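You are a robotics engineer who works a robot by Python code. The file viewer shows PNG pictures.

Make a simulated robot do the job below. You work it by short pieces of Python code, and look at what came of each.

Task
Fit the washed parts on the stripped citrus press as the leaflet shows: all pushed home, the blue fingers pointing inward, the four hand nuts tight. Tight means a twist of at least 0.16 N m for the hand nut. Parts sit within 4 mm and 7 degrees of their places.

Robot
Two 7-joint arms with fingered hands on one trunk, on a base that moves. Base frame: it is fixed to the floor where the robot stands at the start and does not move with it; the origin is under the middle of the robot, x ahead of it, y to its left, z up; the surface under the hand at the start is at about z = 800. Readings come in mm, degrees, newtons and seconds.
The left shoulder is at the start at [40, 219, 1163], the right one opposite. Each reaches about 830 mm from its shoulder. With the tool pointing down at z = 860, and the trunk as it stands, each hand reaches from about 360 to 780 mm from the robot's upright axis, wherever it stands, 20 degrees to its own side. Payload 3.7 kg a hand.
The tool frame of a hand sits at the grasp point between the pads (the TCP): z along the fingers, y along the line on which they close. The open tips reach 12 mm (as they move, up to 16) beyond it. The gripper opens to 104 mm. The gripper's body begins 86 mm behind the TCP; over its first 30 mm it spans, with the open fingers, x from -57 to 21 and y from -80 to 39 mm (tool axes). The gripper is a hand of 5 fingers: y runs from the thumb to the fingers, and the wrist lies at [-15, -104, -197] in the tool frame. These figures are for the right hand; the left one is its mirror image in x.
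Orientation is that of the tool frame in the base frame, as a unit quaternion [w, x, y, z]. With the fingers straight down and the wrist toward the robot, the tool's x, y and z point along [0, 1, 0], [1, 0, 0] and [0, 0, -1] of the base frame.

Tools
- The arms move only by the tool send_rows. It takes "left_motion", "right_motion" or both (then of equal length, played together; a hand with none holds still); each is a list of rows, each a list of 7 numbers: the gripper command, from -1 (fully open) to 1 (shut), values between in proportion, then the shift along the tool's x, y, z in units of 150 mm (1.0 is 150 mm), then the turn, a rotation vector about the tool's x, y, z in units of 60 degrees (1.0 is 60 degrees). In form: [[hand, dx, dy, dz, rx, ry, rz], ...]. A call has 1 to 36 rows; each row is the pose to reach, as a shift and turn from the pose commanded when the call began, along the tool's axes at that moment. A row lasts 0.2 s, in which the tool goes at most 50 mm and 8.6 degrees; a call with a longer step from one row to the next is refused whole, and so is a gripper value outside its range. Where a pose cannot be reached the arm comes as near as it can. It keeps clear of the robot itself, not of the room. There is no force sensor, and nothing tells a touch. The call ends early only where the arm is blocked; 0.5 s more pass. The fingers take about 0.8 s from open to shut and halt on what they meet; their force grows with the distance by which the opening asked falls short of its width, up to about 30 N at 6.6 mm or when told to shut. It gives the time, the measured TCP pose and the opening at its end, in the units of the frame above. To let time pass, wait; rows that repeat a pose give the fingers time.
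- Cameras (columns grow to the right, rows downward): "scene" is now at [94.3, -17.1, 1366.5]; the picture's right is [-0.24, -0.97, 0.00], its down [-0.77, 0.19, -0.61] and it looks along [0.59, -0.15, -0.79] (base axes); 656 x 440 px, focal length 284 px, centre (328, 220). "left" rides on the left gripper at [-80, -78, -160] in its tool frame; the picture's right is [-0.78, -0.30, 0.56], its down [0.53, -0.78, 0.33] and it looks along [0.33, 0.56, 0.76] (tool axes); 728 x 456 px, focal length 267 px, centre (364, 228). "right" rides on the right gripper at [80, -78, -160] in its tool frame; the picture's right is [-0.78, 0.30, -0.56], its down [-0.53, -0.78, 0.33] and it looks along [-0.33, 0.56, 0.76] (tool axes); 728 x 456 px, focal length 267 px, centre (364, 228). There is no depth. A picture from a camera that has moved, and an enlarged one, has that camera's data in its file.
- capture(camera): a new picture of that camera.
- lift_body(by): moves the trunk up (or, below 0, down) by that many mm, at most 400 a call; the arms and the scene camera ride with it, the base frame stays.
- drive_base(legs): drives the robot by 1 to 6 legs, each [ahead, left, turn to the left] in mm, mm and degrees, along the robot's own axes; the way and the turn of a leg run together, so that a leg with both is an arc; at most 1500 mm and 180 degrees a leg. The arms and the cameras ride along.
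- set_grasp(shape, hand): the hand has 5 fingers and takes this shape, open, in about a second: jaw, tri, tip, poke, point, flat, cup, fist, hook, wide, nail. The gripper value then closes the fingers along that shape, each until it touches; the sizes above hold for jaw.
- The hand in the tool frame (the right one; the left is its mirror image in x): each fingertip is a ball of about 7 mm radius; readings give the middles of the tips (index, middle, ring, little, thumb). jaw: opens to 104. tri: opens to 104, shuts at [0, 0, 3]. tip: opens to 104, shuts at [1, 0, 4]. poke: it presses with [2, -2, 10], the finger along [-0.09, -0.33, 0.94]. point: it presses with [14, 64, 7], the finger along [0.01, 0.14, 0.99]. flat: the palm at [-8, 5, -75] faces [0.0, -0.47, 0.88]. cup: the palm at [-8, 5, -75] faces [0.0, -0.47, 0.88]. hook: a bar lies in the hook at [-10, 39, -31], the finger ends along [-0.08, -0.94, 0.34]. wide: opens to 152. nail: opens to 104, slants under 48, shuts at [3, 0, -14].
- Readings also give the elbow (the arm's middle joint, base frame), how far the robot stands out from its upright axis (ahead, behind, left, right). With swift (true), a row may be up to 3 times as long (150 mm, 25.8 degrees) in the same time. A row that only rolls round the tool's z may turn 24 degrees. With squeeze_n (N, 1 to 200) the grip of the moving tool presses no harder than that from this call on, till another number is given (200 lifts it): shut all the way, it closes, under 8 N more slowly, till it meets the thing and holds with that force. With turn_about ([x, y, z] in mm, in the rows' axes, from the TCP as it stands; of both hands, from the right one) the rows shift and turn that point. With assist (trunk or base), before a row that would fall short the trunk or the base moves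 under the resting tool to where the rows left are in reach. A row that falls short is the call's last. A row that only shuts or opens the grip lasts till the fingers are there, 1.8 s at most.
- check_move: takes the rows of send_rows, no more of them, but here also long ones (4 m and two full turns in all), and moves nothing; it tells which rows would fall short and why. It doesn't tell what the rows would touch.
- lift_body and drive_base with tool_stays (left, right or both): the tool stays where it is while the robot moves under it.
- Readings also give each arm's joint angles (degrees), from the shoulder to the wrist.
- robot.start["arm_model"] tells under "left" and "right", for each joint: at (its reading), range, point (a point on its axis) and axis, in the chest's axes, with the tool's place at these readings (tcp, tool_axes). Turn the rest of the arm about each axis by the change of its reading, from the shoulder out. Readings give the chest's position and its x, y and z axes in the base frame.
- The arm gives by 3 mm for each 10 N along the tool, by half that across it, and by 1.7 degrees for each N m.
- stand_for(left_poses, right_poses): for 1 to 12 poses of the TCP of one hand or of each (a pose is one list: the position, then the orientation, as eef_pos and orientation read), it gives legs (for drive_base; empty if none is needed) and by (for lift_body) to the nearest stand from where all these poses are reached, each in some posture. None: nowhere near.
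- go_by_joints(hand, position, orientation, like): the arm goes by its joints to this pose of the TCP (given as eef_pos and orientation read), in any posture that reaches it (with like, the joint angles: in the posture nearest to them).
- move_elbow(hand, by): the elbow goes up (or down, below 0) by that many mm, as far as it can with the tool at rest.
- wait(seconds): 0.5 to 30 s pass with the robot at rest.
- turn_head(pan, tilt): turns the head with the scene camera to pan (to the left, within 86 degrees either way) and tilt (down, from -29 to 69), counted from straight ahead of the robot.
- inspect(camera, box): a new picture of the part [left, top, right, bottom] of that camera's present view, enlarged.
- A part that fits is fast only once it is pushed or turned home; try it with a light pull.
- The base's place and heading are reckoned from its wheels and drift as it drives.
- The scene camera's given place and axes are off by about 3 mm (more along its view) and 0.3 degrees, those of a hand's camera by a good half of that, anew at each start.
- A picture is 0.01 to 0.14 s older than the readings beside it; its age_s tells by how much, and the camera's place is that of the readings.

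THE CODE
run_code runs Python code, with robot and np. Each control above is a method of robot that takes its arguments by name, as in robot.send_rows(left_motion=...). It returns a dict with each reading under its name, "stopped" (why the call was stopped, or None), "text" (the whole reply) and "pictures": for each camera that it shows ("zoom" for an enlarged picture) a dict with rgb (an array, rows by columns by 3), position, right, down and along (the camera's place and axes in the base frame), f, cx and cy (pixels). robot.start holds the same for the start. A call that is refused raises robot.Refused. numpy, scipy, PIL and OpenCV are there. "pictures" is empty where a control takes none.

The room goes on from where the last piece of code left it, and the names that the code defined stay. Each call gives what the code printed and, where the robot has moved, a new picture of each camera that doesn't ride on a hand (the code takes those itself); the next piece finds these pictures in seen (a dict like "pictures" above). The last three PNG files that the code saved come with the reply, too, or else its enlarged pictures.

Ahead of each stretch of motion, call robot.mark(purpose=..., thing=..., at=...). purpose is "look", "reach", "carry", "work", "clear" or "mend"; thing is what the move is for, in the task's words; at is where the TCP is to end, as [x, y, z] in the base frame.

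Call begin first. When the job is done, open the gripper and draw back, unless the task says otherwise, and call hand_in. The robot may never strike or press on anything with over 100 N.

Request:
begin()

```text
The code runs in /workdir/runs/start0.
time: 0.0
left_eef_pos: [473.2, 282.0, 1224.2]
left_orientation: [0.0, 0.707, 0.707, -0.002]
left_width: 103.5
left_shape: jaw
left_fingertips: [[-5.5, 57.7, 3.4], [11.4, 59.3, 3.8], [28.7, 59.4, -0.1], [43.2, 57.1, -19.7], [0.4, -59.6, 2.7]]
left_joint angles: [105.2, 54.0, -58.1, 99.5, 79.5, -105.6, 40.6]
left_elbow: [231.1, 466.7, 1226.7]
right_eef_pos: [278.6, -94.3, 1277.1]
right_orientation: [-0.002, 0.707, 0.707, 0.001]
right_width: 103.4
right_shape: jaw
right_fingertips: [[5.4, 58.2, 3.5], [-11.3, 58.1, 4.3], [-28.3, 58.6, 0.1], [-43.9, 57.3, -19.4], [-0.2, -58.2, 2.9]]
right_joint angles: [149.1, 36.8, -81.1, 116.4, -63.8, 101.1, -96.2]
right_elbow: [173.0, -391.7, 1393.3]
trunk travel left (down, up): [-400.0, 71.0]
robot x, y, heading: [-3.6, -0.5, -0.1]
stands out: [549.0, 344.0, 543.0, 458.0]
chest position: [1.9, 0.4, 1162.4]
chest axes: [[1.0, 0.0, -0.0013], [0.0, 1.0, -0.0007], [0.0013, 0.0007, 1.0]]
head pan, tilt: [-14.0, 52.3]
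at 0 s; pictures: scene
```

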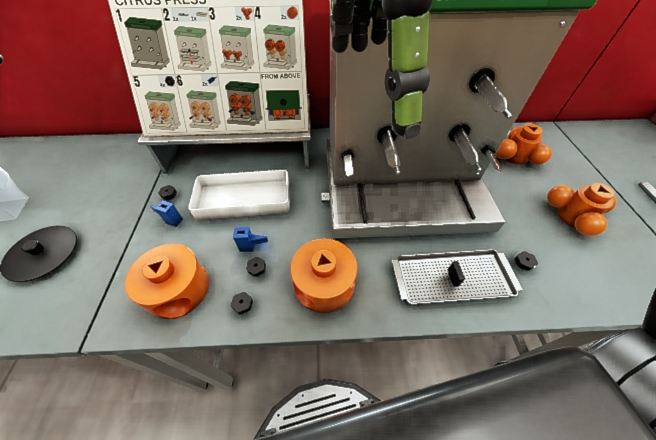

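```python
from PIL import Image
import json
print({k:v for k,v in robot.start.items() if k not in ('pictures','text')})
print(robot.start['pictures']['scene'].keys())
r=robot.inspect(camera='scene',box=[105,0,315,140])
print(r['text'])
Image.fromarray(r['pictures']['zoom']['rgb']).save('z1.png')
print(r['pictures']['zoom']['rgb'].shape)
```

```text
{'stopped': None, 'time': 0.0, 'left_eef_pos': [473.2, 282.0, 1224.2], 'left_orientation': [0.0, 0.707, 0.707, -0.002], 'left_width': 103.5, 'left_shape': 'jaw', 'left_fingertips': [[-5.5, 57.7, 3.4], [11.4, 59.3, 3.8], [28.7, 59.4, -0.1], [43.2, 57.1, -19.7], [0.4, -59.6, 2.7]], 'left_joint angles': [105.2, 54.0, -58.1, 99.5, 79.5, -105.6, 40.6], 'left_elbow': [231.1, 466.7, 1226.7], 'right_eef_pos': [278.6, -94.3, 1277.1], 'right_orientation': [-0.002, 0.707, 0.707, 0.001], 'right_width': 103.4, 'right_shape': 'jaw', 'right_fingertips': [[5.4, 58.2, 3.5], [-11.3, 58.1, 4.3], [-28.3, 58.6, 0.1], [-43.9, 57.3, -19.4], [-0.2, -58.2, 2.9]], 'right_joint angles': [149.1, 36.8, -81.1, 116.4, -63.8, 101.1, -96.2], 'right_elbow': [173.0, -391.7, 1393.3], 'trunk travel left (down, up)': [-400.0, 71.0], 'robot x, y, heading': [-3.6, -0.5, -0.1], 'stands out': [549.0, 344.0, 543.0, 458.0], 'chest position': [1.9, 0.4, 1162.4], 'chest axes': [[1.0, 0.0, -0.0013], [0.0, 1.0, -0.0007], [0.0013, 0.0007, 1.0]], 'head pan, tilt': [-14.0, 52.3], 'arm_model': {'left': {'at': [105.2, 53.97, -58.06, 99.54, 79.51, -105.6, 40.64], 'range': [[-66.0, 170.0], [-23.0, 147.0], [-147.0, 147.0], [2.0, 144.0], [-164.0, 164.0], [-115.0, 115.0], [-172.0, 172.0]], 'point': [[38.5, 149.8, 0.7], [38.5, 218.3, 0.8], [92.5, 295.3, 15.6], [229.0, 464.8, 63.9], [281.4, 420.4, 130.7], [365.3, 295.6, 261.2], [398.4, 295.6, 217.4]], 'axis': [[0.0, -1.0, -0.0007], [-0.2635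, -0.0007, 0.9647], [-0.5674, -0.8086, -0.1555], [0.6363, -0.3107, -0.7061], [-0.4214, 0.6267, -0.6555], [-0.5195, -0.7593, -0.392], [-0.6027, 0.0004, 0.798]], 'slides': [False, False, False, False, False, False, False], 'tcp': [469.9, 280.5, 64.1], 'tool_axes': [[-0.0003, 1.0, -0.0007], [1.0, 0.0003, 0.0011], [0.0011, -0.0007, -1.0]]}, 'right': {'at': [149.12, 36.76, -81.11, 116.41, -63.76, 101.1, -96.23], 'range': [[-66.0, 170.0], [-23.0, 147.0], [-147.0, 147.0], [2.0, 144.0], [-164.0, 164.0], [-115.0, 115.0], [-172.0, 172.0]], 'point': [[38.5, -151.5, 0.5], [38.5, -220.0, 0.5], [77.6, -277.0, 65.9], [172.1, -394.2, 230.4], [178.1, -306.5, 268.6], [172.1, -112.4, 312.4], [205.2, -112.3, 268.5]], 'axis': [[0.0, -1.0, -0.0007], [0.8589, 0.0004, -0.5121], [0.4102, -0.599, 0.6877], [-0.896, -0.1241, 0.4264], [-0.0302, 0.975, 0.2204], [-0.7935, 0.1106, -0.5984], [0.6022, 0.0017, -0.7983]], 'slides': [False, False, False, False, False, False, False], 'tcp': [276.6, -96.9, 115.3], 'tool_axes': [[0.0006, 1.0, 0.0026], [1.0, -0.0006, 0.0005], [0.0005, 0.0026, -1.0]]}}}
dict_keys(['position', 'right', 'down', 'along', 'f', 'cx', 'cy', 'age_s', 'rgb'])
3.12 times; it has an f, cx and cy of its own
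(440, 656, 3)
at 0 s; pictures: z1.png
```

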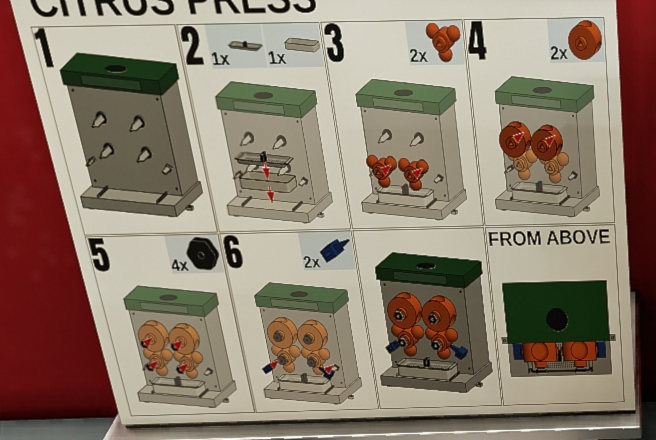

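```python
def zoom(box,cam='scene',name=None):
    r=robot.inspect(camera=cam,box=list(box))
    p=r['pictures']['zoom']
    if name: Image.fromarray(p['rgb']).save(name)
    return p
def tile(ps,name,cols=2):
    ims=[Image.fromarray(p['rgb']) if isinstance(p,dict) else p for p in ps]
    w=max(i.width for i in ims);h=max(i.height for i in ims)
    rows=(len(ims)+cols-1)//cols
    o=Image.new('RGB',(w*cols,h*rows))
    for k,i in enumerate(ims): o.paste(i,((k%cols)*w,(k//cols)*h))
    o.save(name)
a=zoom([112,5,215,74]);b=zoom([205,5,308,74]);c=zoom([125,68,228,137]);d=zoom([210,68,313,137])
for p,n in zip([a,b,c,d],'abcd'):
    print(p['rgb'].shape)
tile([a,b,c,d],'z1.png')
```

```text
(440, 656, 3)
(440, 656, 3)
(440, 656, 3)
(440, 656, 3)
at 0 s; pictures: z1.png
```

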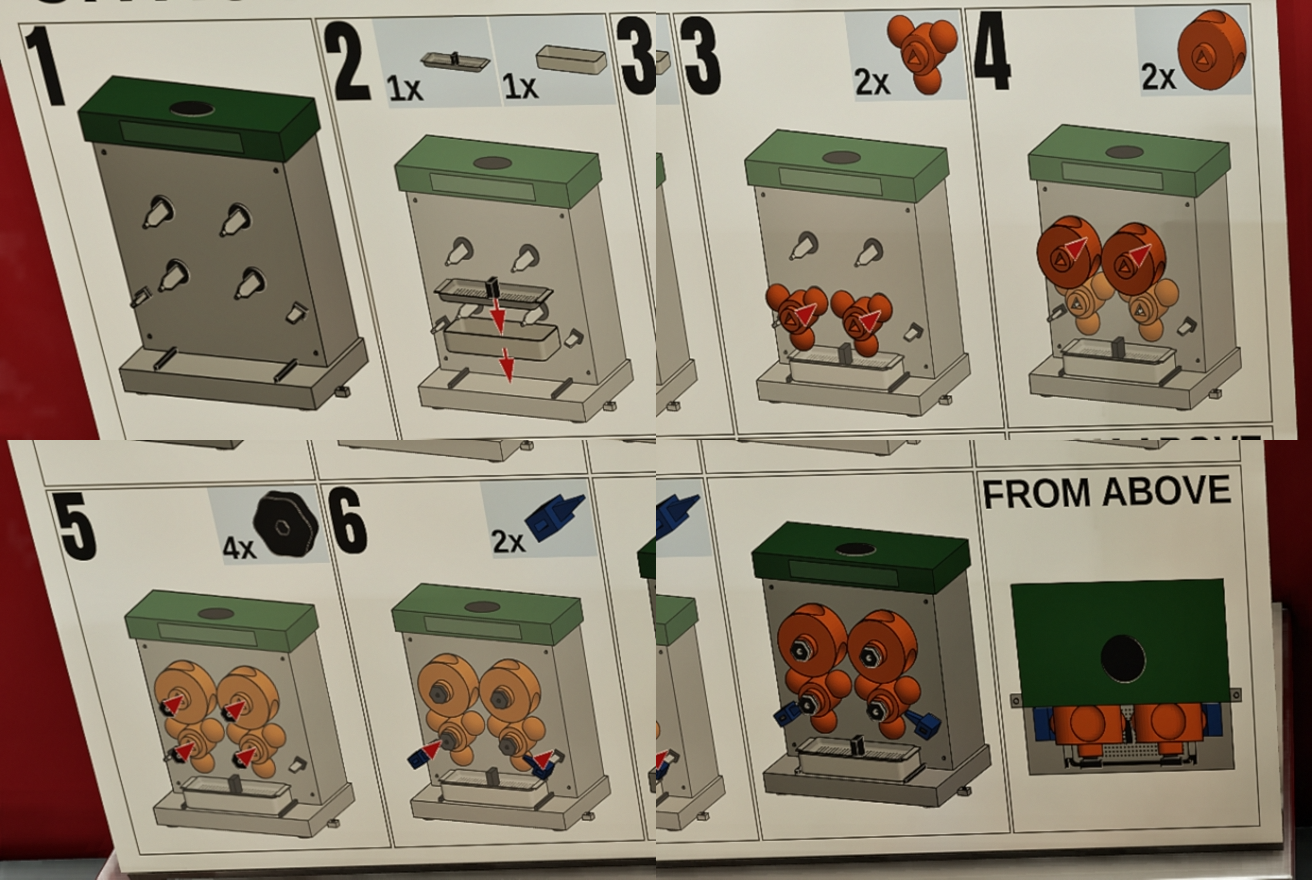

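```python
a=zoom([115,150,305,277]);b=zoom([115,215,305,342]);c=zoom([320,50,540,197]);d=zoom([465,105,656,233])
tile([a,b,c,d],'z1.png')
a=zoom([275,225,400,320]);b=zoom([380,225,550,339]);c=zoom([310,130,520,260]);d=zoom([0,0,656,440])
tile([a,b,c,d],'z2.png')
l=robot.capture(camera='left')['pictures']['left'];r=robot.capture(camera='right')['pictures']['right']
tile([l,r],'z3.png')
```

```text
at 0 s; pictures: z1.png, z2.png, z3.png
```

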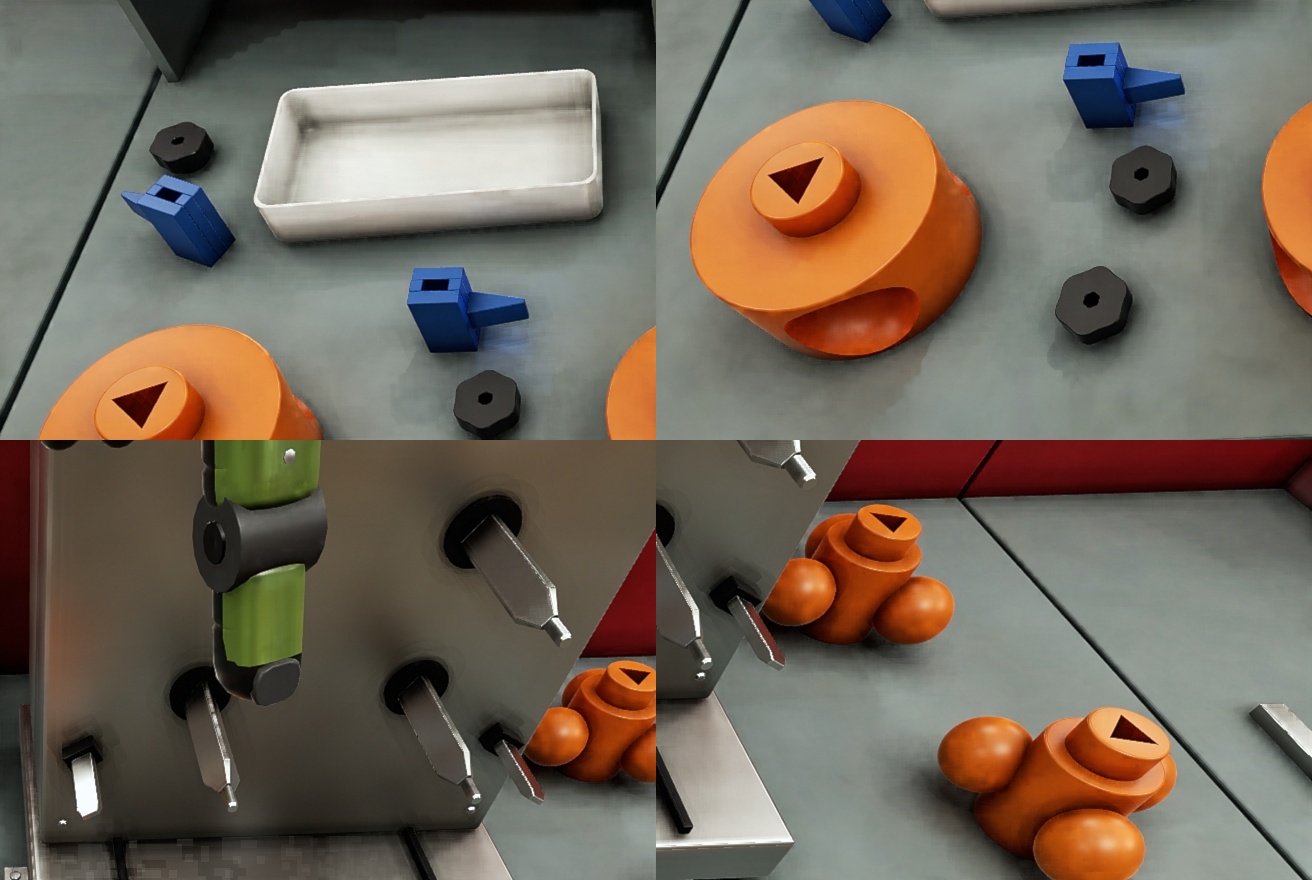

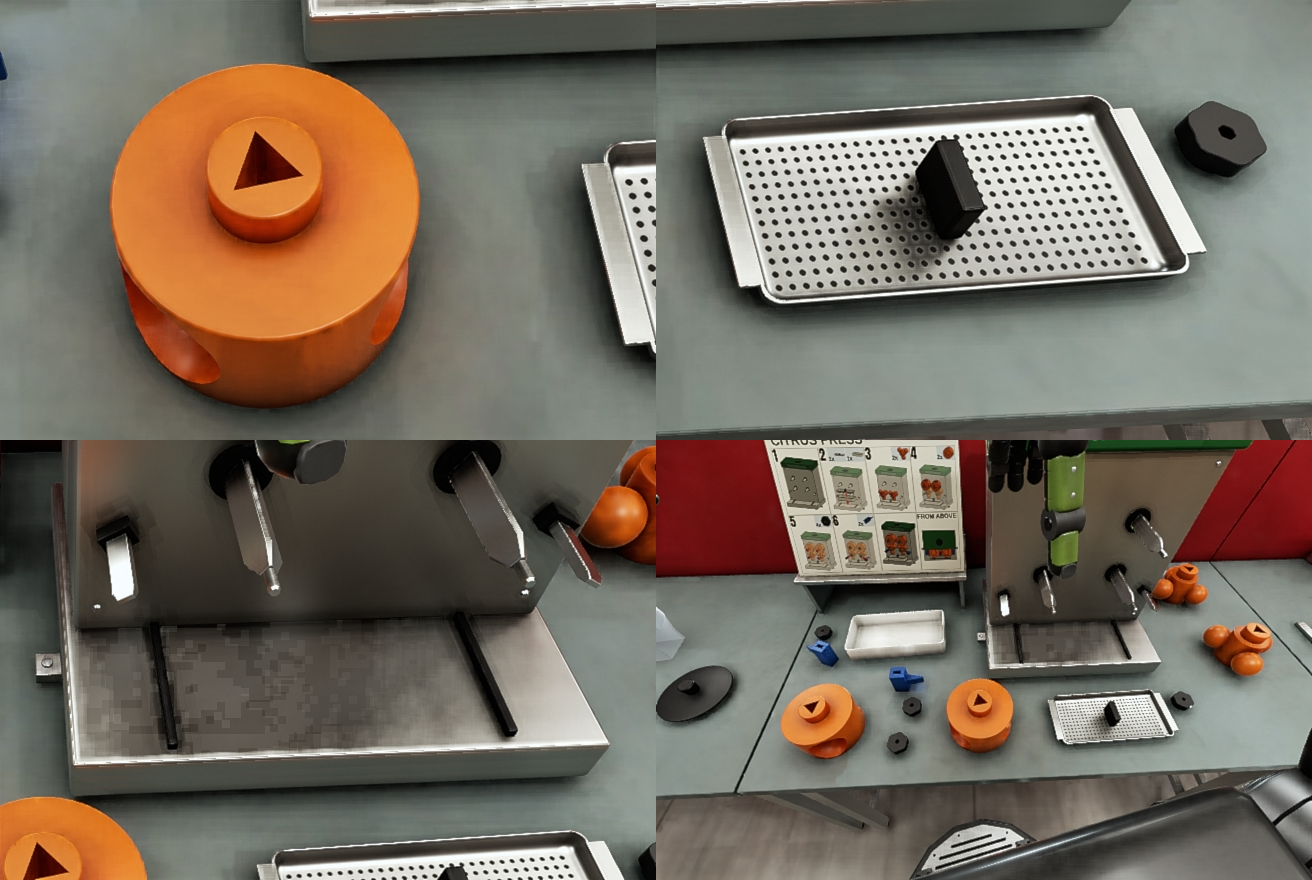

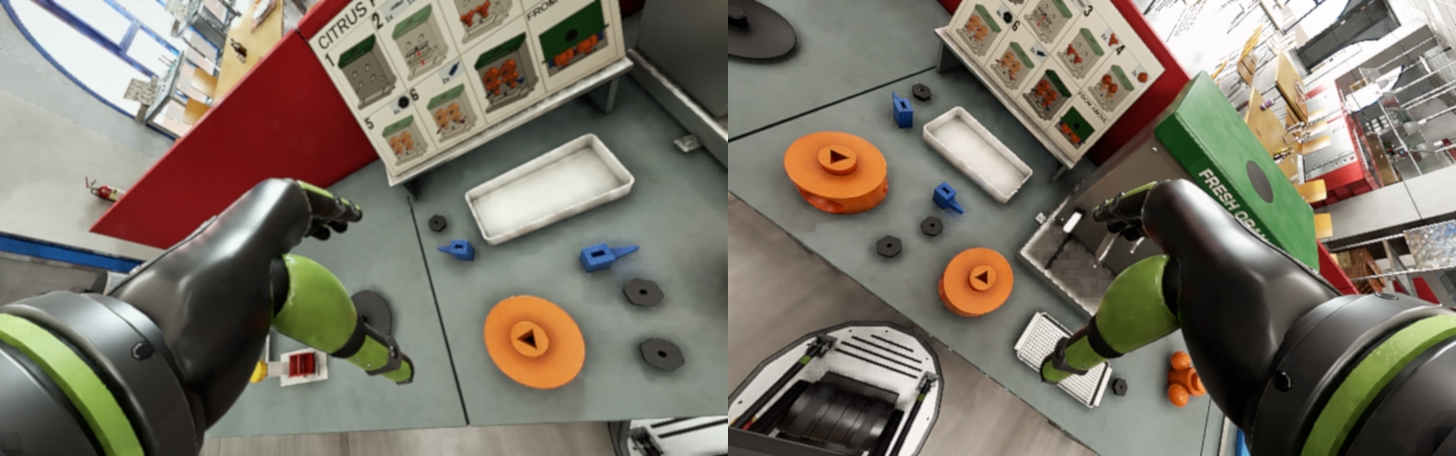

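```python
import cv2
from PIL import ImageDraw
from scipy.spatial.transform import Rotation as Rot
from scipy.optimize import least_squares
np.set_printoptions(precision=2,suppress=True,linewidth=160)
A=np.array
def ray(p,u,v):
    d=A(p['along'])+A(p['right'])*(u-p['cx'])/p['f']+A(p['down'])*(v-p['cy'])/p['f']
    return A(p['position'],float),d/np.linalg.norm(d)
def proj(p,P):
    d=A(P,float)-A(p['position']);z=d@A(p['along'])
    return np.stack([p['cx']+p['f']*(d@A(p['right']))/z,p['cy']+p['f']*(d@A(p['down']))/z],-1)
def onz(p,u,v,z):
    o,d=ray(p,u,v);return o+d*(z-o[2])/d[2]
def onplane(p,u,v,P0,n):
    o,d=ray(p,u,v);return o+d*((A(P0)-o)@A(n))/(d@A(n))
def tri(*obs):
    M=np.zeros((3,3));b=np.zeros(3)
    rs=[ray(*o) for o in obs]
    for o,d in rs:
        Q=np.eye(3)-np.outer(d,d);M+=Q;b+=Q@o
    P=np.linalg.solve(M,b)
    return P,[round(float(np.linalg.norm(np.cross(P-o,d))),1) for o,d in rs]
def cap(cam): return robot.capture(camera=cam)['pictures'][cam]
def look(cam,P,half,full=None):
    # zoom round 3D point, half = half width in px of base picture
    p=full or cap(cam)
    u,v=proj(p,P);H,W=p['rgb'].shape[:2]
    hh=half*H/W
    u=min(max(u,half),W-half);v=min(max(v,hh),H-hh)
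    return zoom([int(round(u-half)),int(round(v-hh)),int(round(u+half)),int(round(v+hh))],cam)
def grid(p,step=50,pts=None,lines=None,scale=1):
    im=Image.fromarray(p['rgb']).convert('RGB')
    if scale!=1: im=im.resize((im.width*scale,im.height*scale),Image.BICUBIC)
    d=ImageDraw.Draw(im)
    H,W=p['rgb'].shape[:2]
    if step:
      for x in range(0,W,step):
        d.line([x*scale,0,x*scale,6],fill=(255,255,0));d.text((x*scale+2,6),str(x),fill=(255,255,0))
      for y in range(0,H,step):
        d.line([0,y*scale,6,y*scale],fill=(255,255,0));d.text((8,y*scale-4),str(y),fill=(255,255,0))
    if pts is not None:
        for P in pts:
            u,v=proj(p,P)*scale;d.line([u-4,v,u+4,v],fill=(0,255,255));d.line([u,v-4,u,v+4],fill=(0,255,255))
    if lines is not None:
        for L in lines:
            q=proj(p,A(L))*scale;d.line([tuple(x) for x in q],fill=(0,255,0))
    return im
S0=cap('scene');L0=cap('left');R0=cap('right')
for p in (S0,L0,R0): print({k:v for k,v in p.items() if k!='rgb'})
print(tri((S0,323,260),(R0,982-728,277)))
print(tri((S0,155,268),(R0,838-728,157),(L0,529,338)))
print(tri((S0,241,302),(R0,889-728,245),(L0,662,353)))
print(tri((S0,256,265),(R0,931-728,225),(L0,643,291)))
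for uv in [(323,260),(155,268),(241,302),(241,195),(456,275),(527,260),(598,190),(530,130),(337,238),(503,231),(0,360),(600,332)]:
    print(uv,onz(S0,*uv,800))
```

```text
{'position': array([  94.3,  -17.1, 1366.5]), 'right': array([-0.24, -0.97,  0.  ]), 'down': array([-0.77,  0.19, -0.61]), 'along': array([ 0.59, -0.15, -0.79]), 'f': 283.8, 'cx': 328.0, 'cy': 220.0, 'age_s': 0.039}
{'position': array([ 396.3,  201.8, 1384.7]), 'right': array([-0.3 , -0.78, -0.55]), 'down': array([-0.78,  0.53, -0.33]), 'along': array([ 0.55,  0.33, -0.76]), 'f': 266.9, 'cx': 364.0, 'cy': 228.0, 'age_s': 0.036}
{'position': array([ 201.8,  -14.8, 1435.2]), 'right': array([ 0.3 , -0.78,  0.56]), 'down': array([-0.78, -0.53, -0.33]), 'along': array([ 0.55, -0.33, -0.76]), 'f': 266.9, 'cx': 364.0, 'cy': 228.0, 'age_s': 0.027}
(array([344.56, -70.02, 916.09]), [0.5, 0.5])
(array([415.4 , 230.68, 896.87]), [2.3, 0.9, 1.7])
(array([343.96,  97.64, 823.15]), [0.6, 1.2, 1.4])
(array([418.74,  62.21, 823.38]), [1.0, 2.9, 2.1])
(323, 260) [409.07 -84.33 800.  ]
(155, 268) [479.5  283.59 800.  ]
(241, 302) [353.9 102.4 800. ]
(241, 195) [657.06  84.49 800.  ]
(456, 275) [ 302.32 -358.81  800.  ]
(527, 260) [ 297.26 -534.7   800.  ]
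(598, 190) [ 440.11 -868.    800.  ]
(530, 130) [ 723.42 -869.18  800.  ]
(337, 238) [ 459.53 -130.88  800.  ]
(503, 231) [ 381.55 -530.75  800.  ]
(0, 360) [348.93 535.42 800.  ]
(600, 332) [ 125.7  -567.63  800.  ]
at 0 s; pictures: none, as the robot has not moved
```

```python
np.set_printoptions(precision=3)
print(S0['right'],S0['along'])
np.set_printoptions(precision=1)
P=[640,80,830]
tS=look('scene',P,64,S0);tL=look('left',P,100,L0);tR=look('right',P,100,R0)
grid(tS,scale=2).save('z1.png');grid(tL,scale=2).save('z2.png');grid(tR,scale=2).save('z3.png')
```

```text
[-0.241 -0.97   0.001] [ 0.592 -0.148 -0.792]
at 0 s; pictures: z1.png, z2.png, z3.png
```

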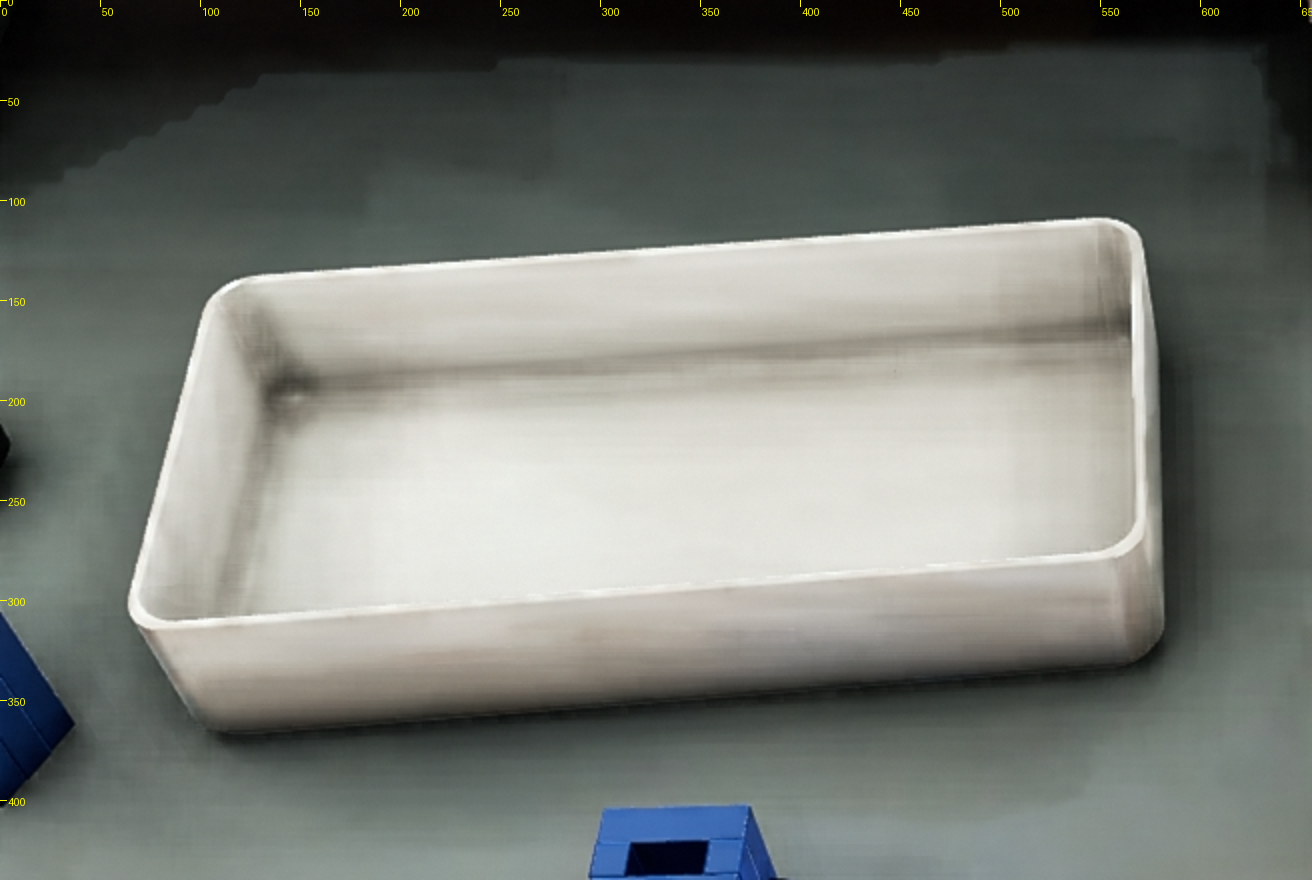

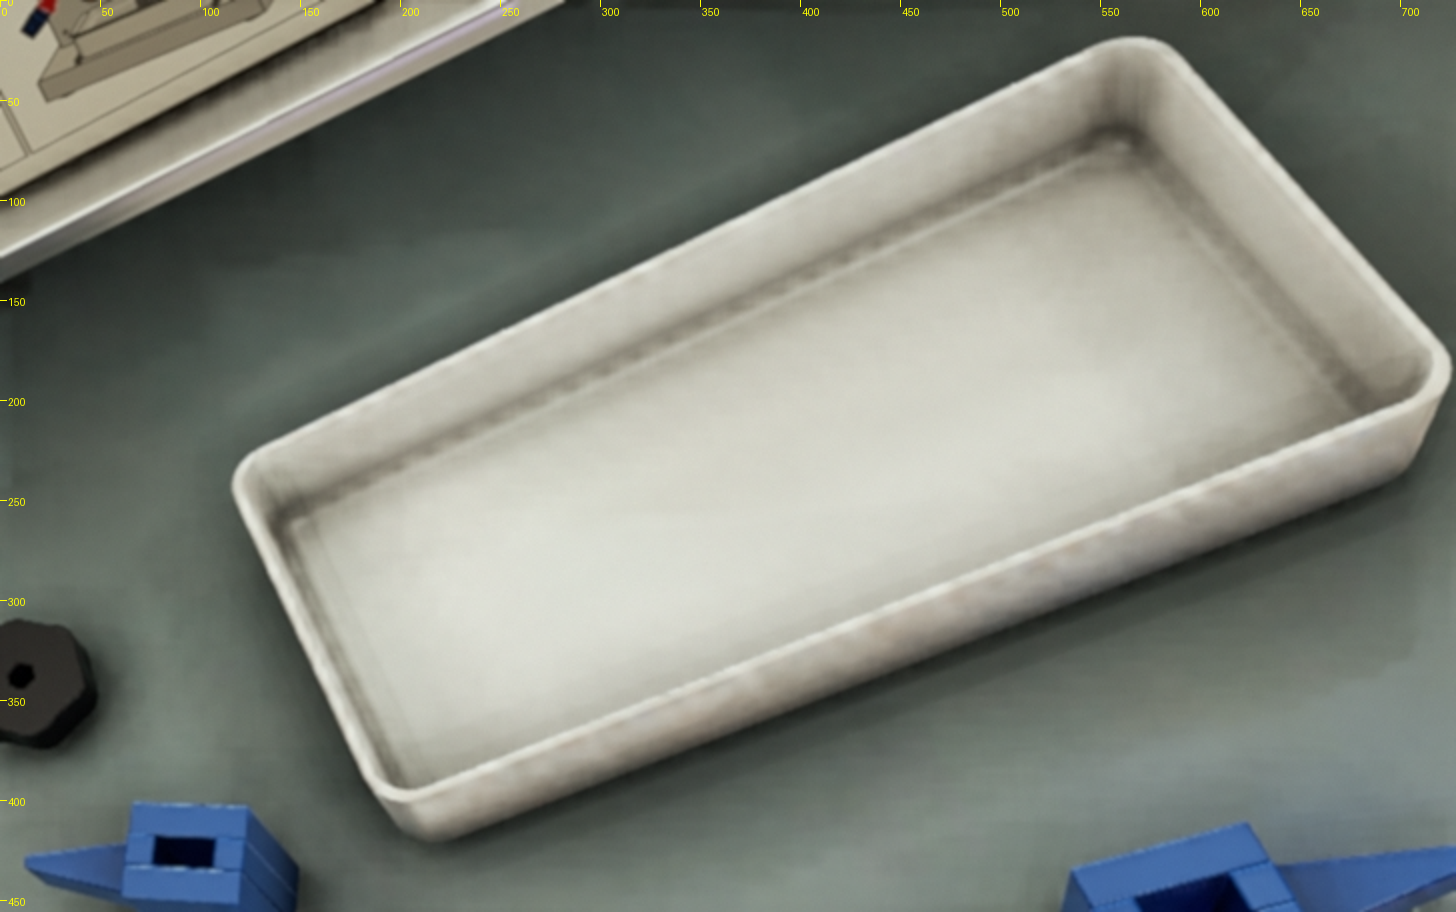

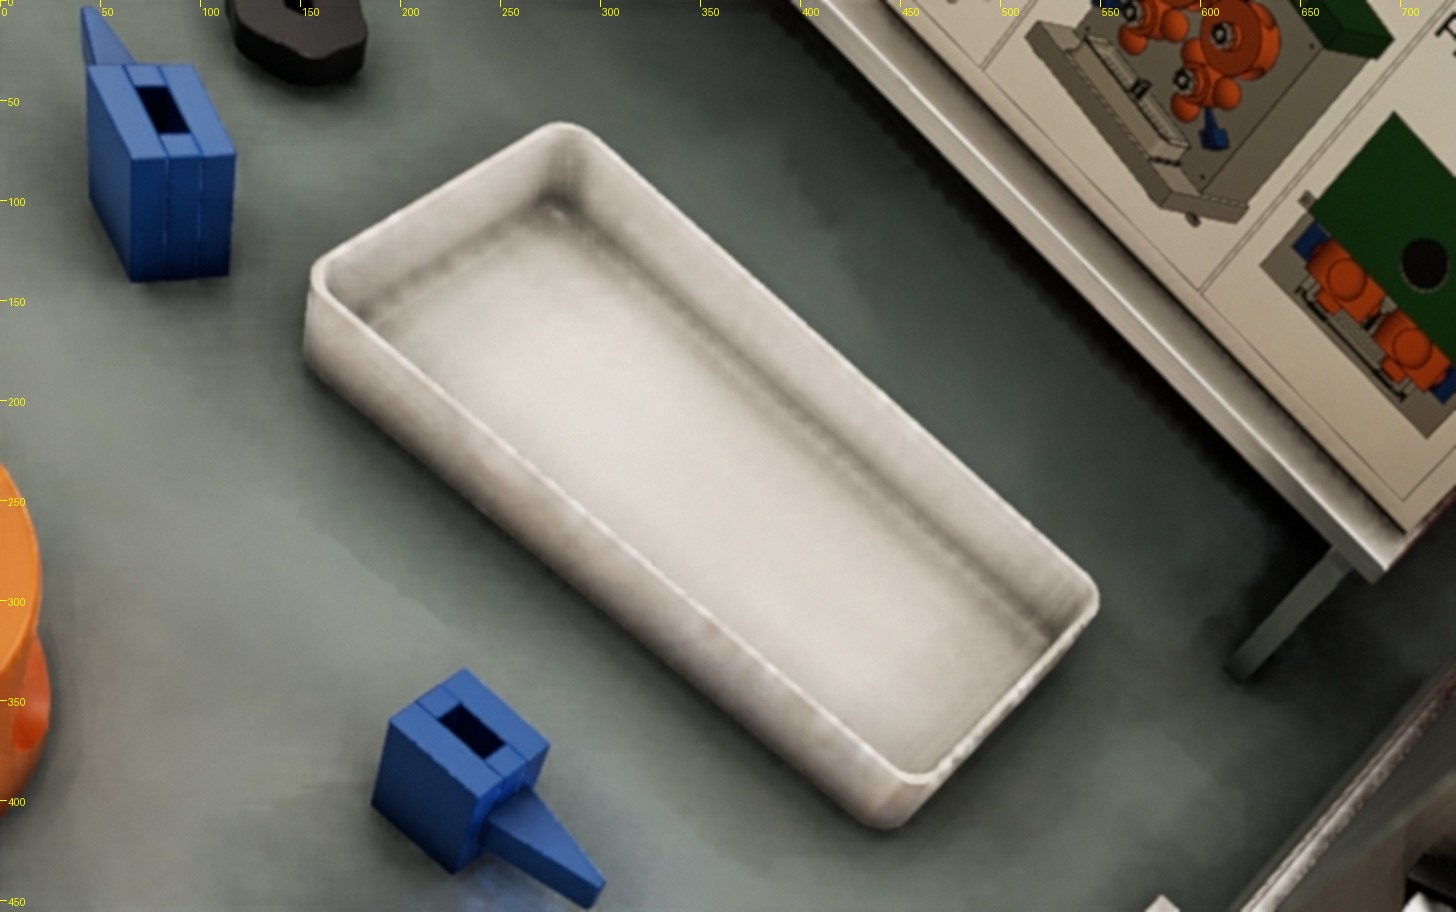

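```python
def linedist(p,u,v,P,Q):
    o,d=ray(p,u,v);e=(A(Q)-A(P));n=np.cross(d,e);n/=np.linalg.norm(n);return (A(P)-o)@n
def Rz(a): 
    a=np.radians(a);return A([[np.cos(a),-np.sin(a),0],[np.sin(a),np.cos(a),0],[0,0,1]])
obs={'far':[(tS,300,272),(tS,1080,218),(tL,300,427),(tL,1080,52),(tR,620,158),(tR,1070,558)],
'left':[(tS,200,325),(tS,132,590),(tL,245,520),(tL,360,765),(tR,350,243),(tR,530,133)],
'near':[(tS,200,628),(tS,1080,562),(tL,450,794),(tL,1380,414),(tR,340,315),(tR,880,772)],
'right':[(tS,1143,260),(tS,1146,500),(tL,1200,80),(tL,1420,325),(tR,950,768),(tR,1085,630)],
'nb':[(tS,260,732),(tS,1100,667),(tL,480,828),(tL,1380,482),(tR,330,383),(tR,850,812)]}
def f(x):
    cx,cy,a,w,l,zt,zb=x;R=Rz(a);c=A([cx,cy,0])
    T=lambda *q:c+R@A(q)
    E={'far':(T(w/2,0,zt),T(w/2,1,zt)),'near':(T(-w/2,0,zt),T(-w/2,1,zt)),'left':(T(0,l/2,zt),T(1,l/2,zt)),'right':(T(0,-l/2,zt),T(1,-l/2,zt)),'nb':(T(-w/2,0,zb),T(-w/2,1,zb))}
    return [linedist(p,u/2,v/2,*E[k]) for k in obs for p,u,v in obs[k]]
s=least_squares(f,[620,80,-10,100,230,850,800]);print(s.x,s.fun)
mS=zoom([315,140,515,274]);mS2=zoom([330,110,430,177]);mS3=zoom([430,110,530,177]);mS4=zoom([440,60,540,127])
grid(mS,scale=2).save('z1.png')
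tile([grid(mS2),grid(mS3),grid(mS4)],'z2.png')
mR=zoom([280,180,480,305],'right');grid(mR,scale=2).save('z3.png')
```

```text
[636.5  75.4  -8.3 120.5 239.9 842.9 804.2] [ 0.4 -0.1 -1.  -0.4  0.5  0.7  0.6  0.3 -0.2 -0.2 -0.6  0.1 -0.1 -0.4  0.7 -2.3  0.4  2.9  1.6  1.9 -1.  -0.6 -0.4 -1.6  0.6  0.3 -0.6 -0.9 -0.6  0.5]
at 0 s; pictures: z1.png, z2.png, z3.png
```

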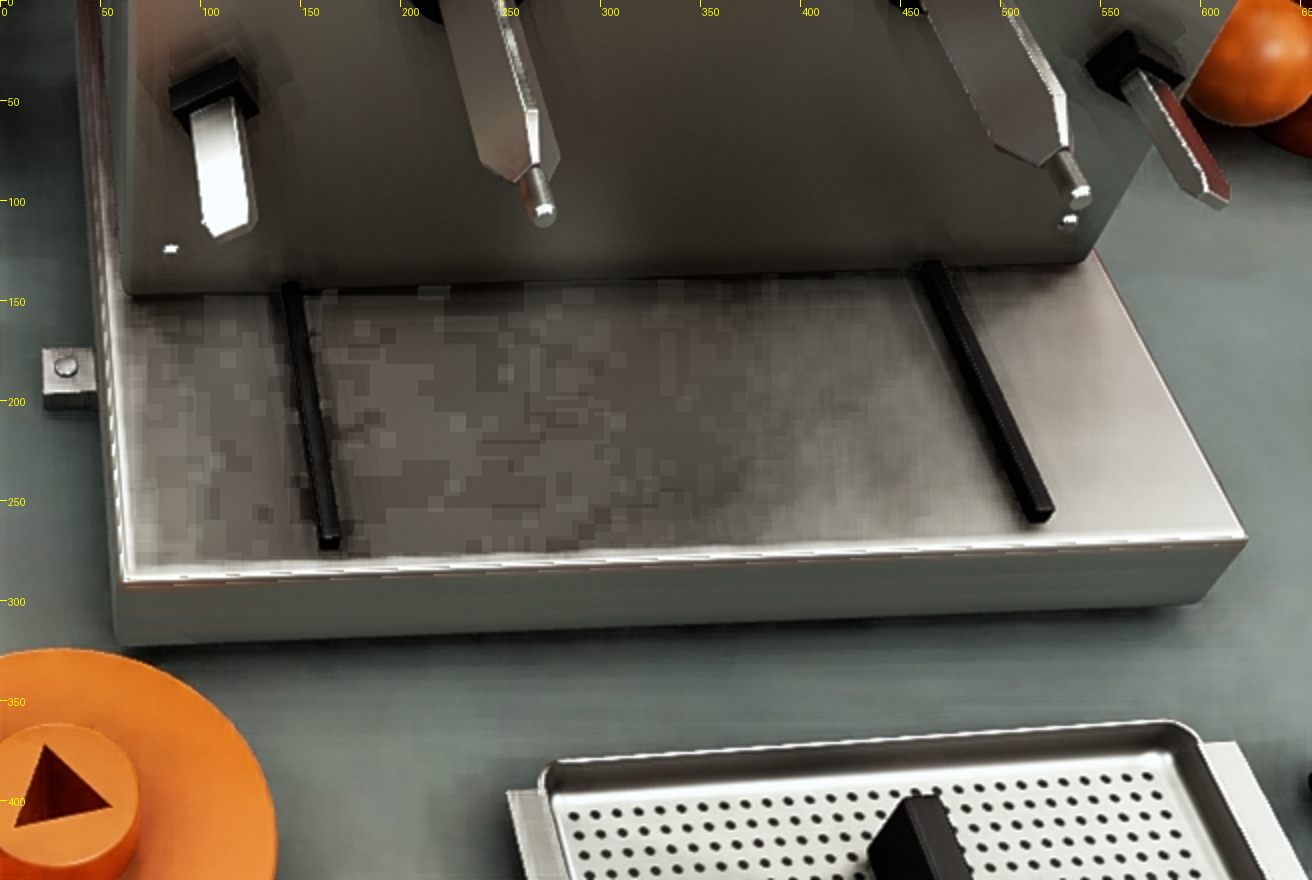

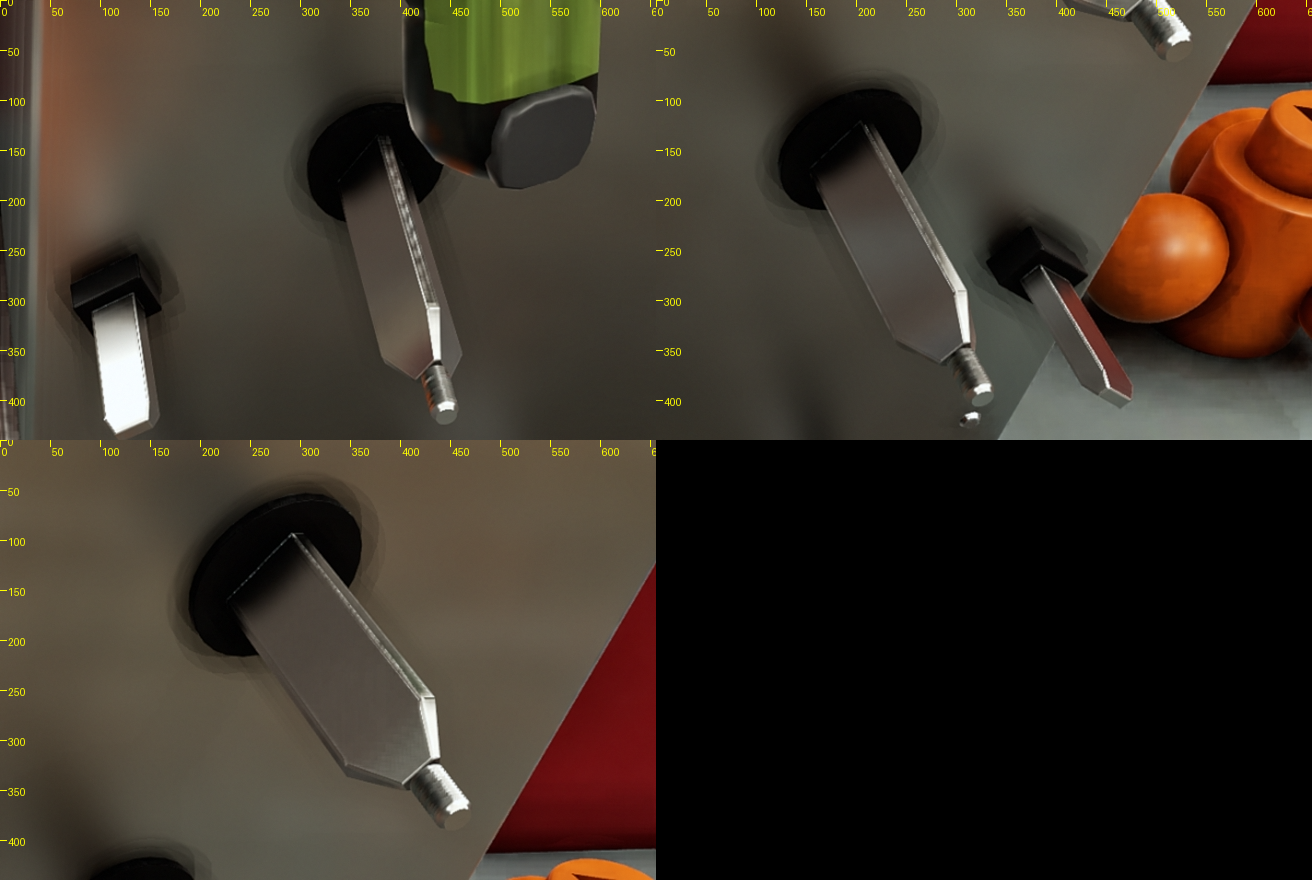

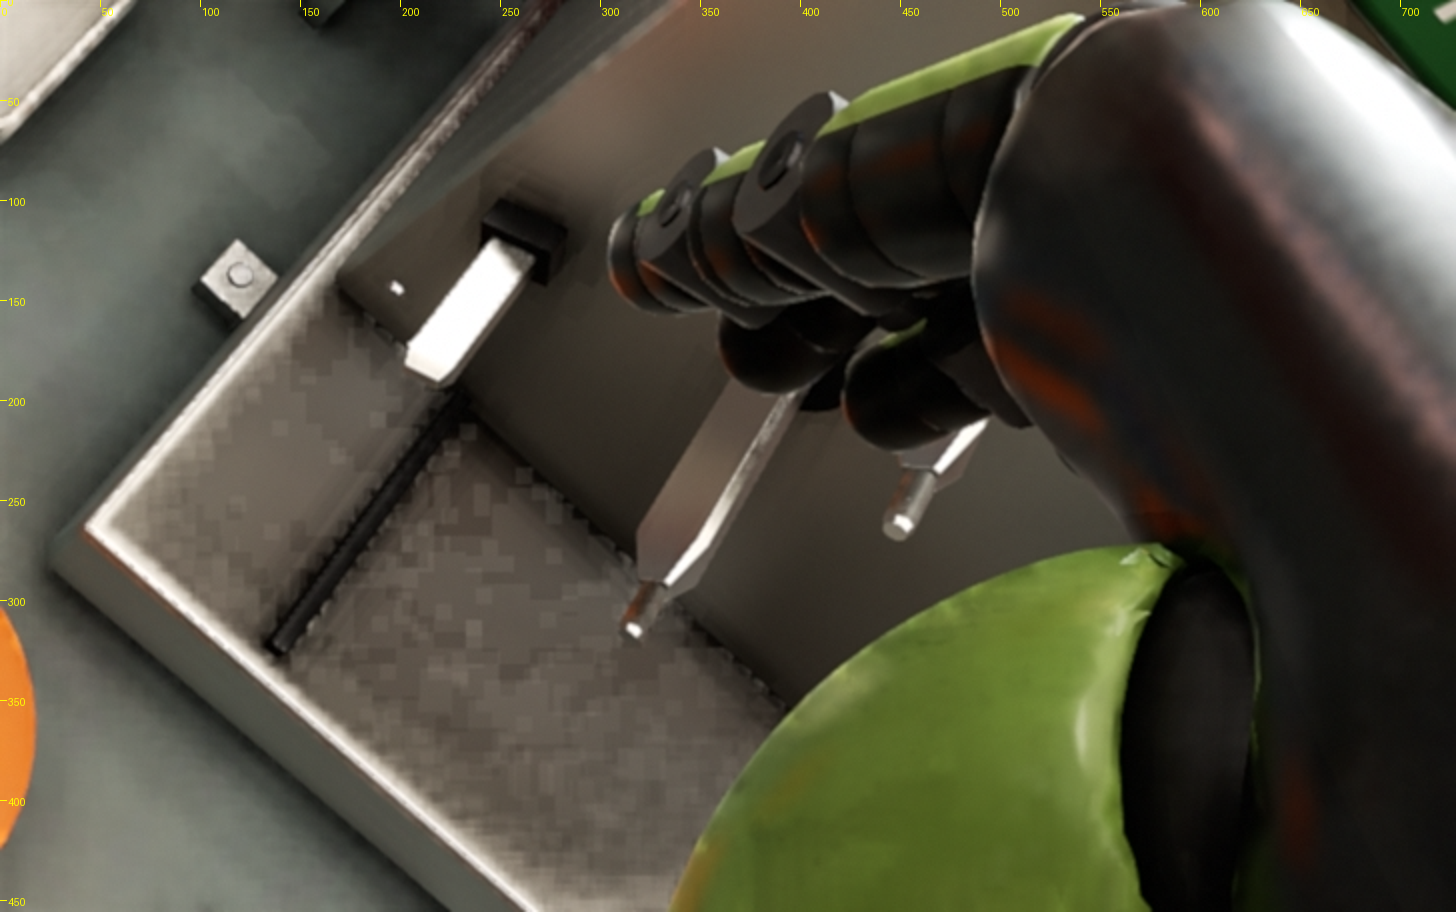

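```python
P=[415,230,870]
d1S=look('scene',P,75,S0);d1L=look('left',P,90,L0);d1R=look('right',P,90,R0)
grid(d1S,scale=2).save('z1.png');grid(d1L,scale=2).save('z2.png');grid(d1R,scale=2).save('z3.png')
```

```text
at 0 s; pictures: z1.png, z2.png, z3.png
```

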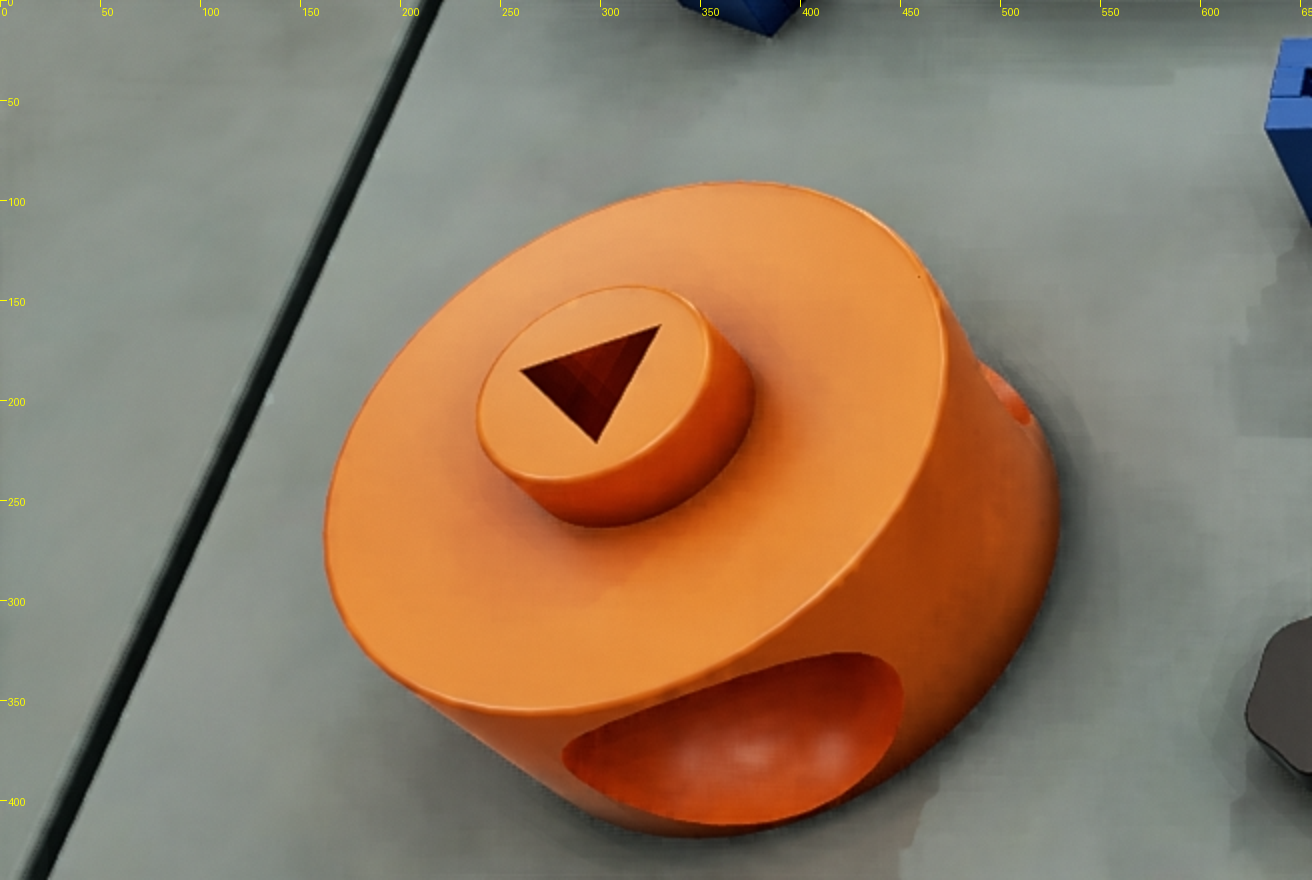

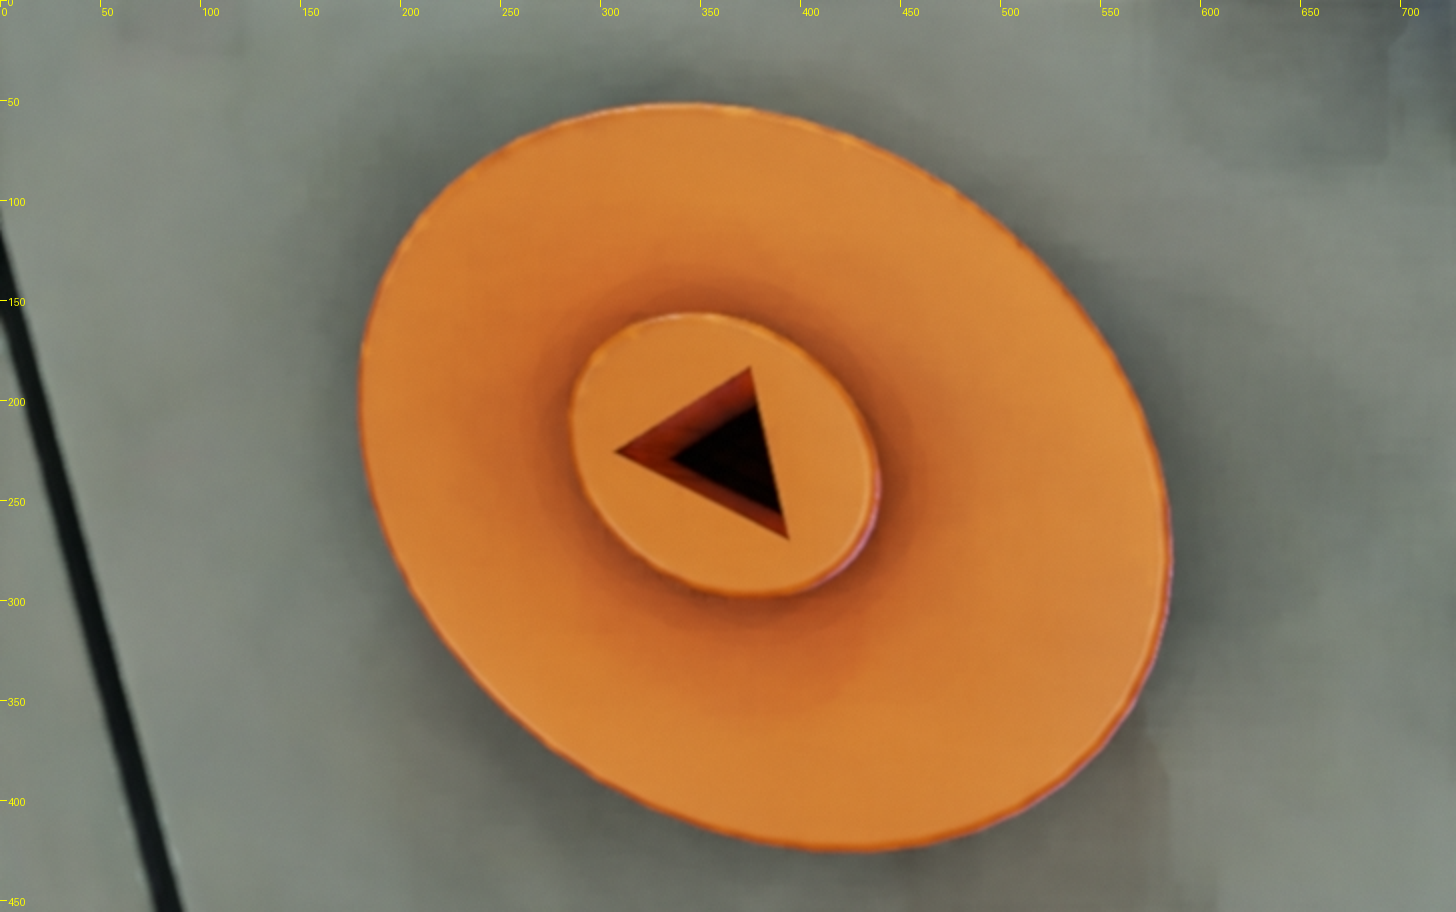

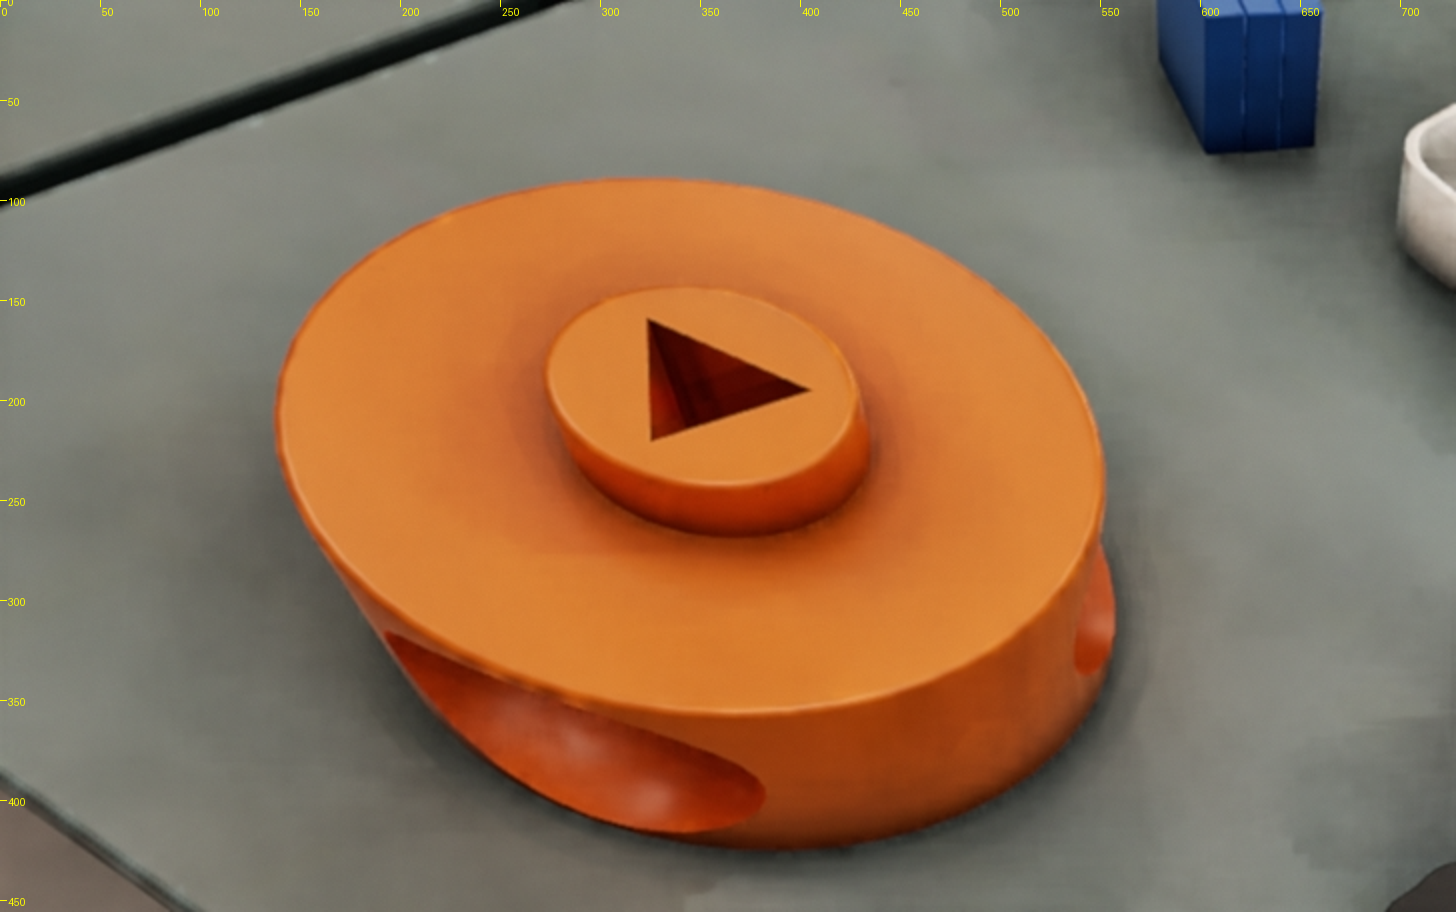

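```python
P=[420,80,830]
n1S=look('scene',P,75,S0);n1L=look('left',P,120,L0);n1R=look('right',P,80,R0)
grid(n1S,scale=2).save('z1.png');grid(n1L,scale=2).save('z2.png');grid(n1R,scale=2).save('z3.png')
```

```text
at 0 s; pictures: z1.png, z2.png, z3.png
```

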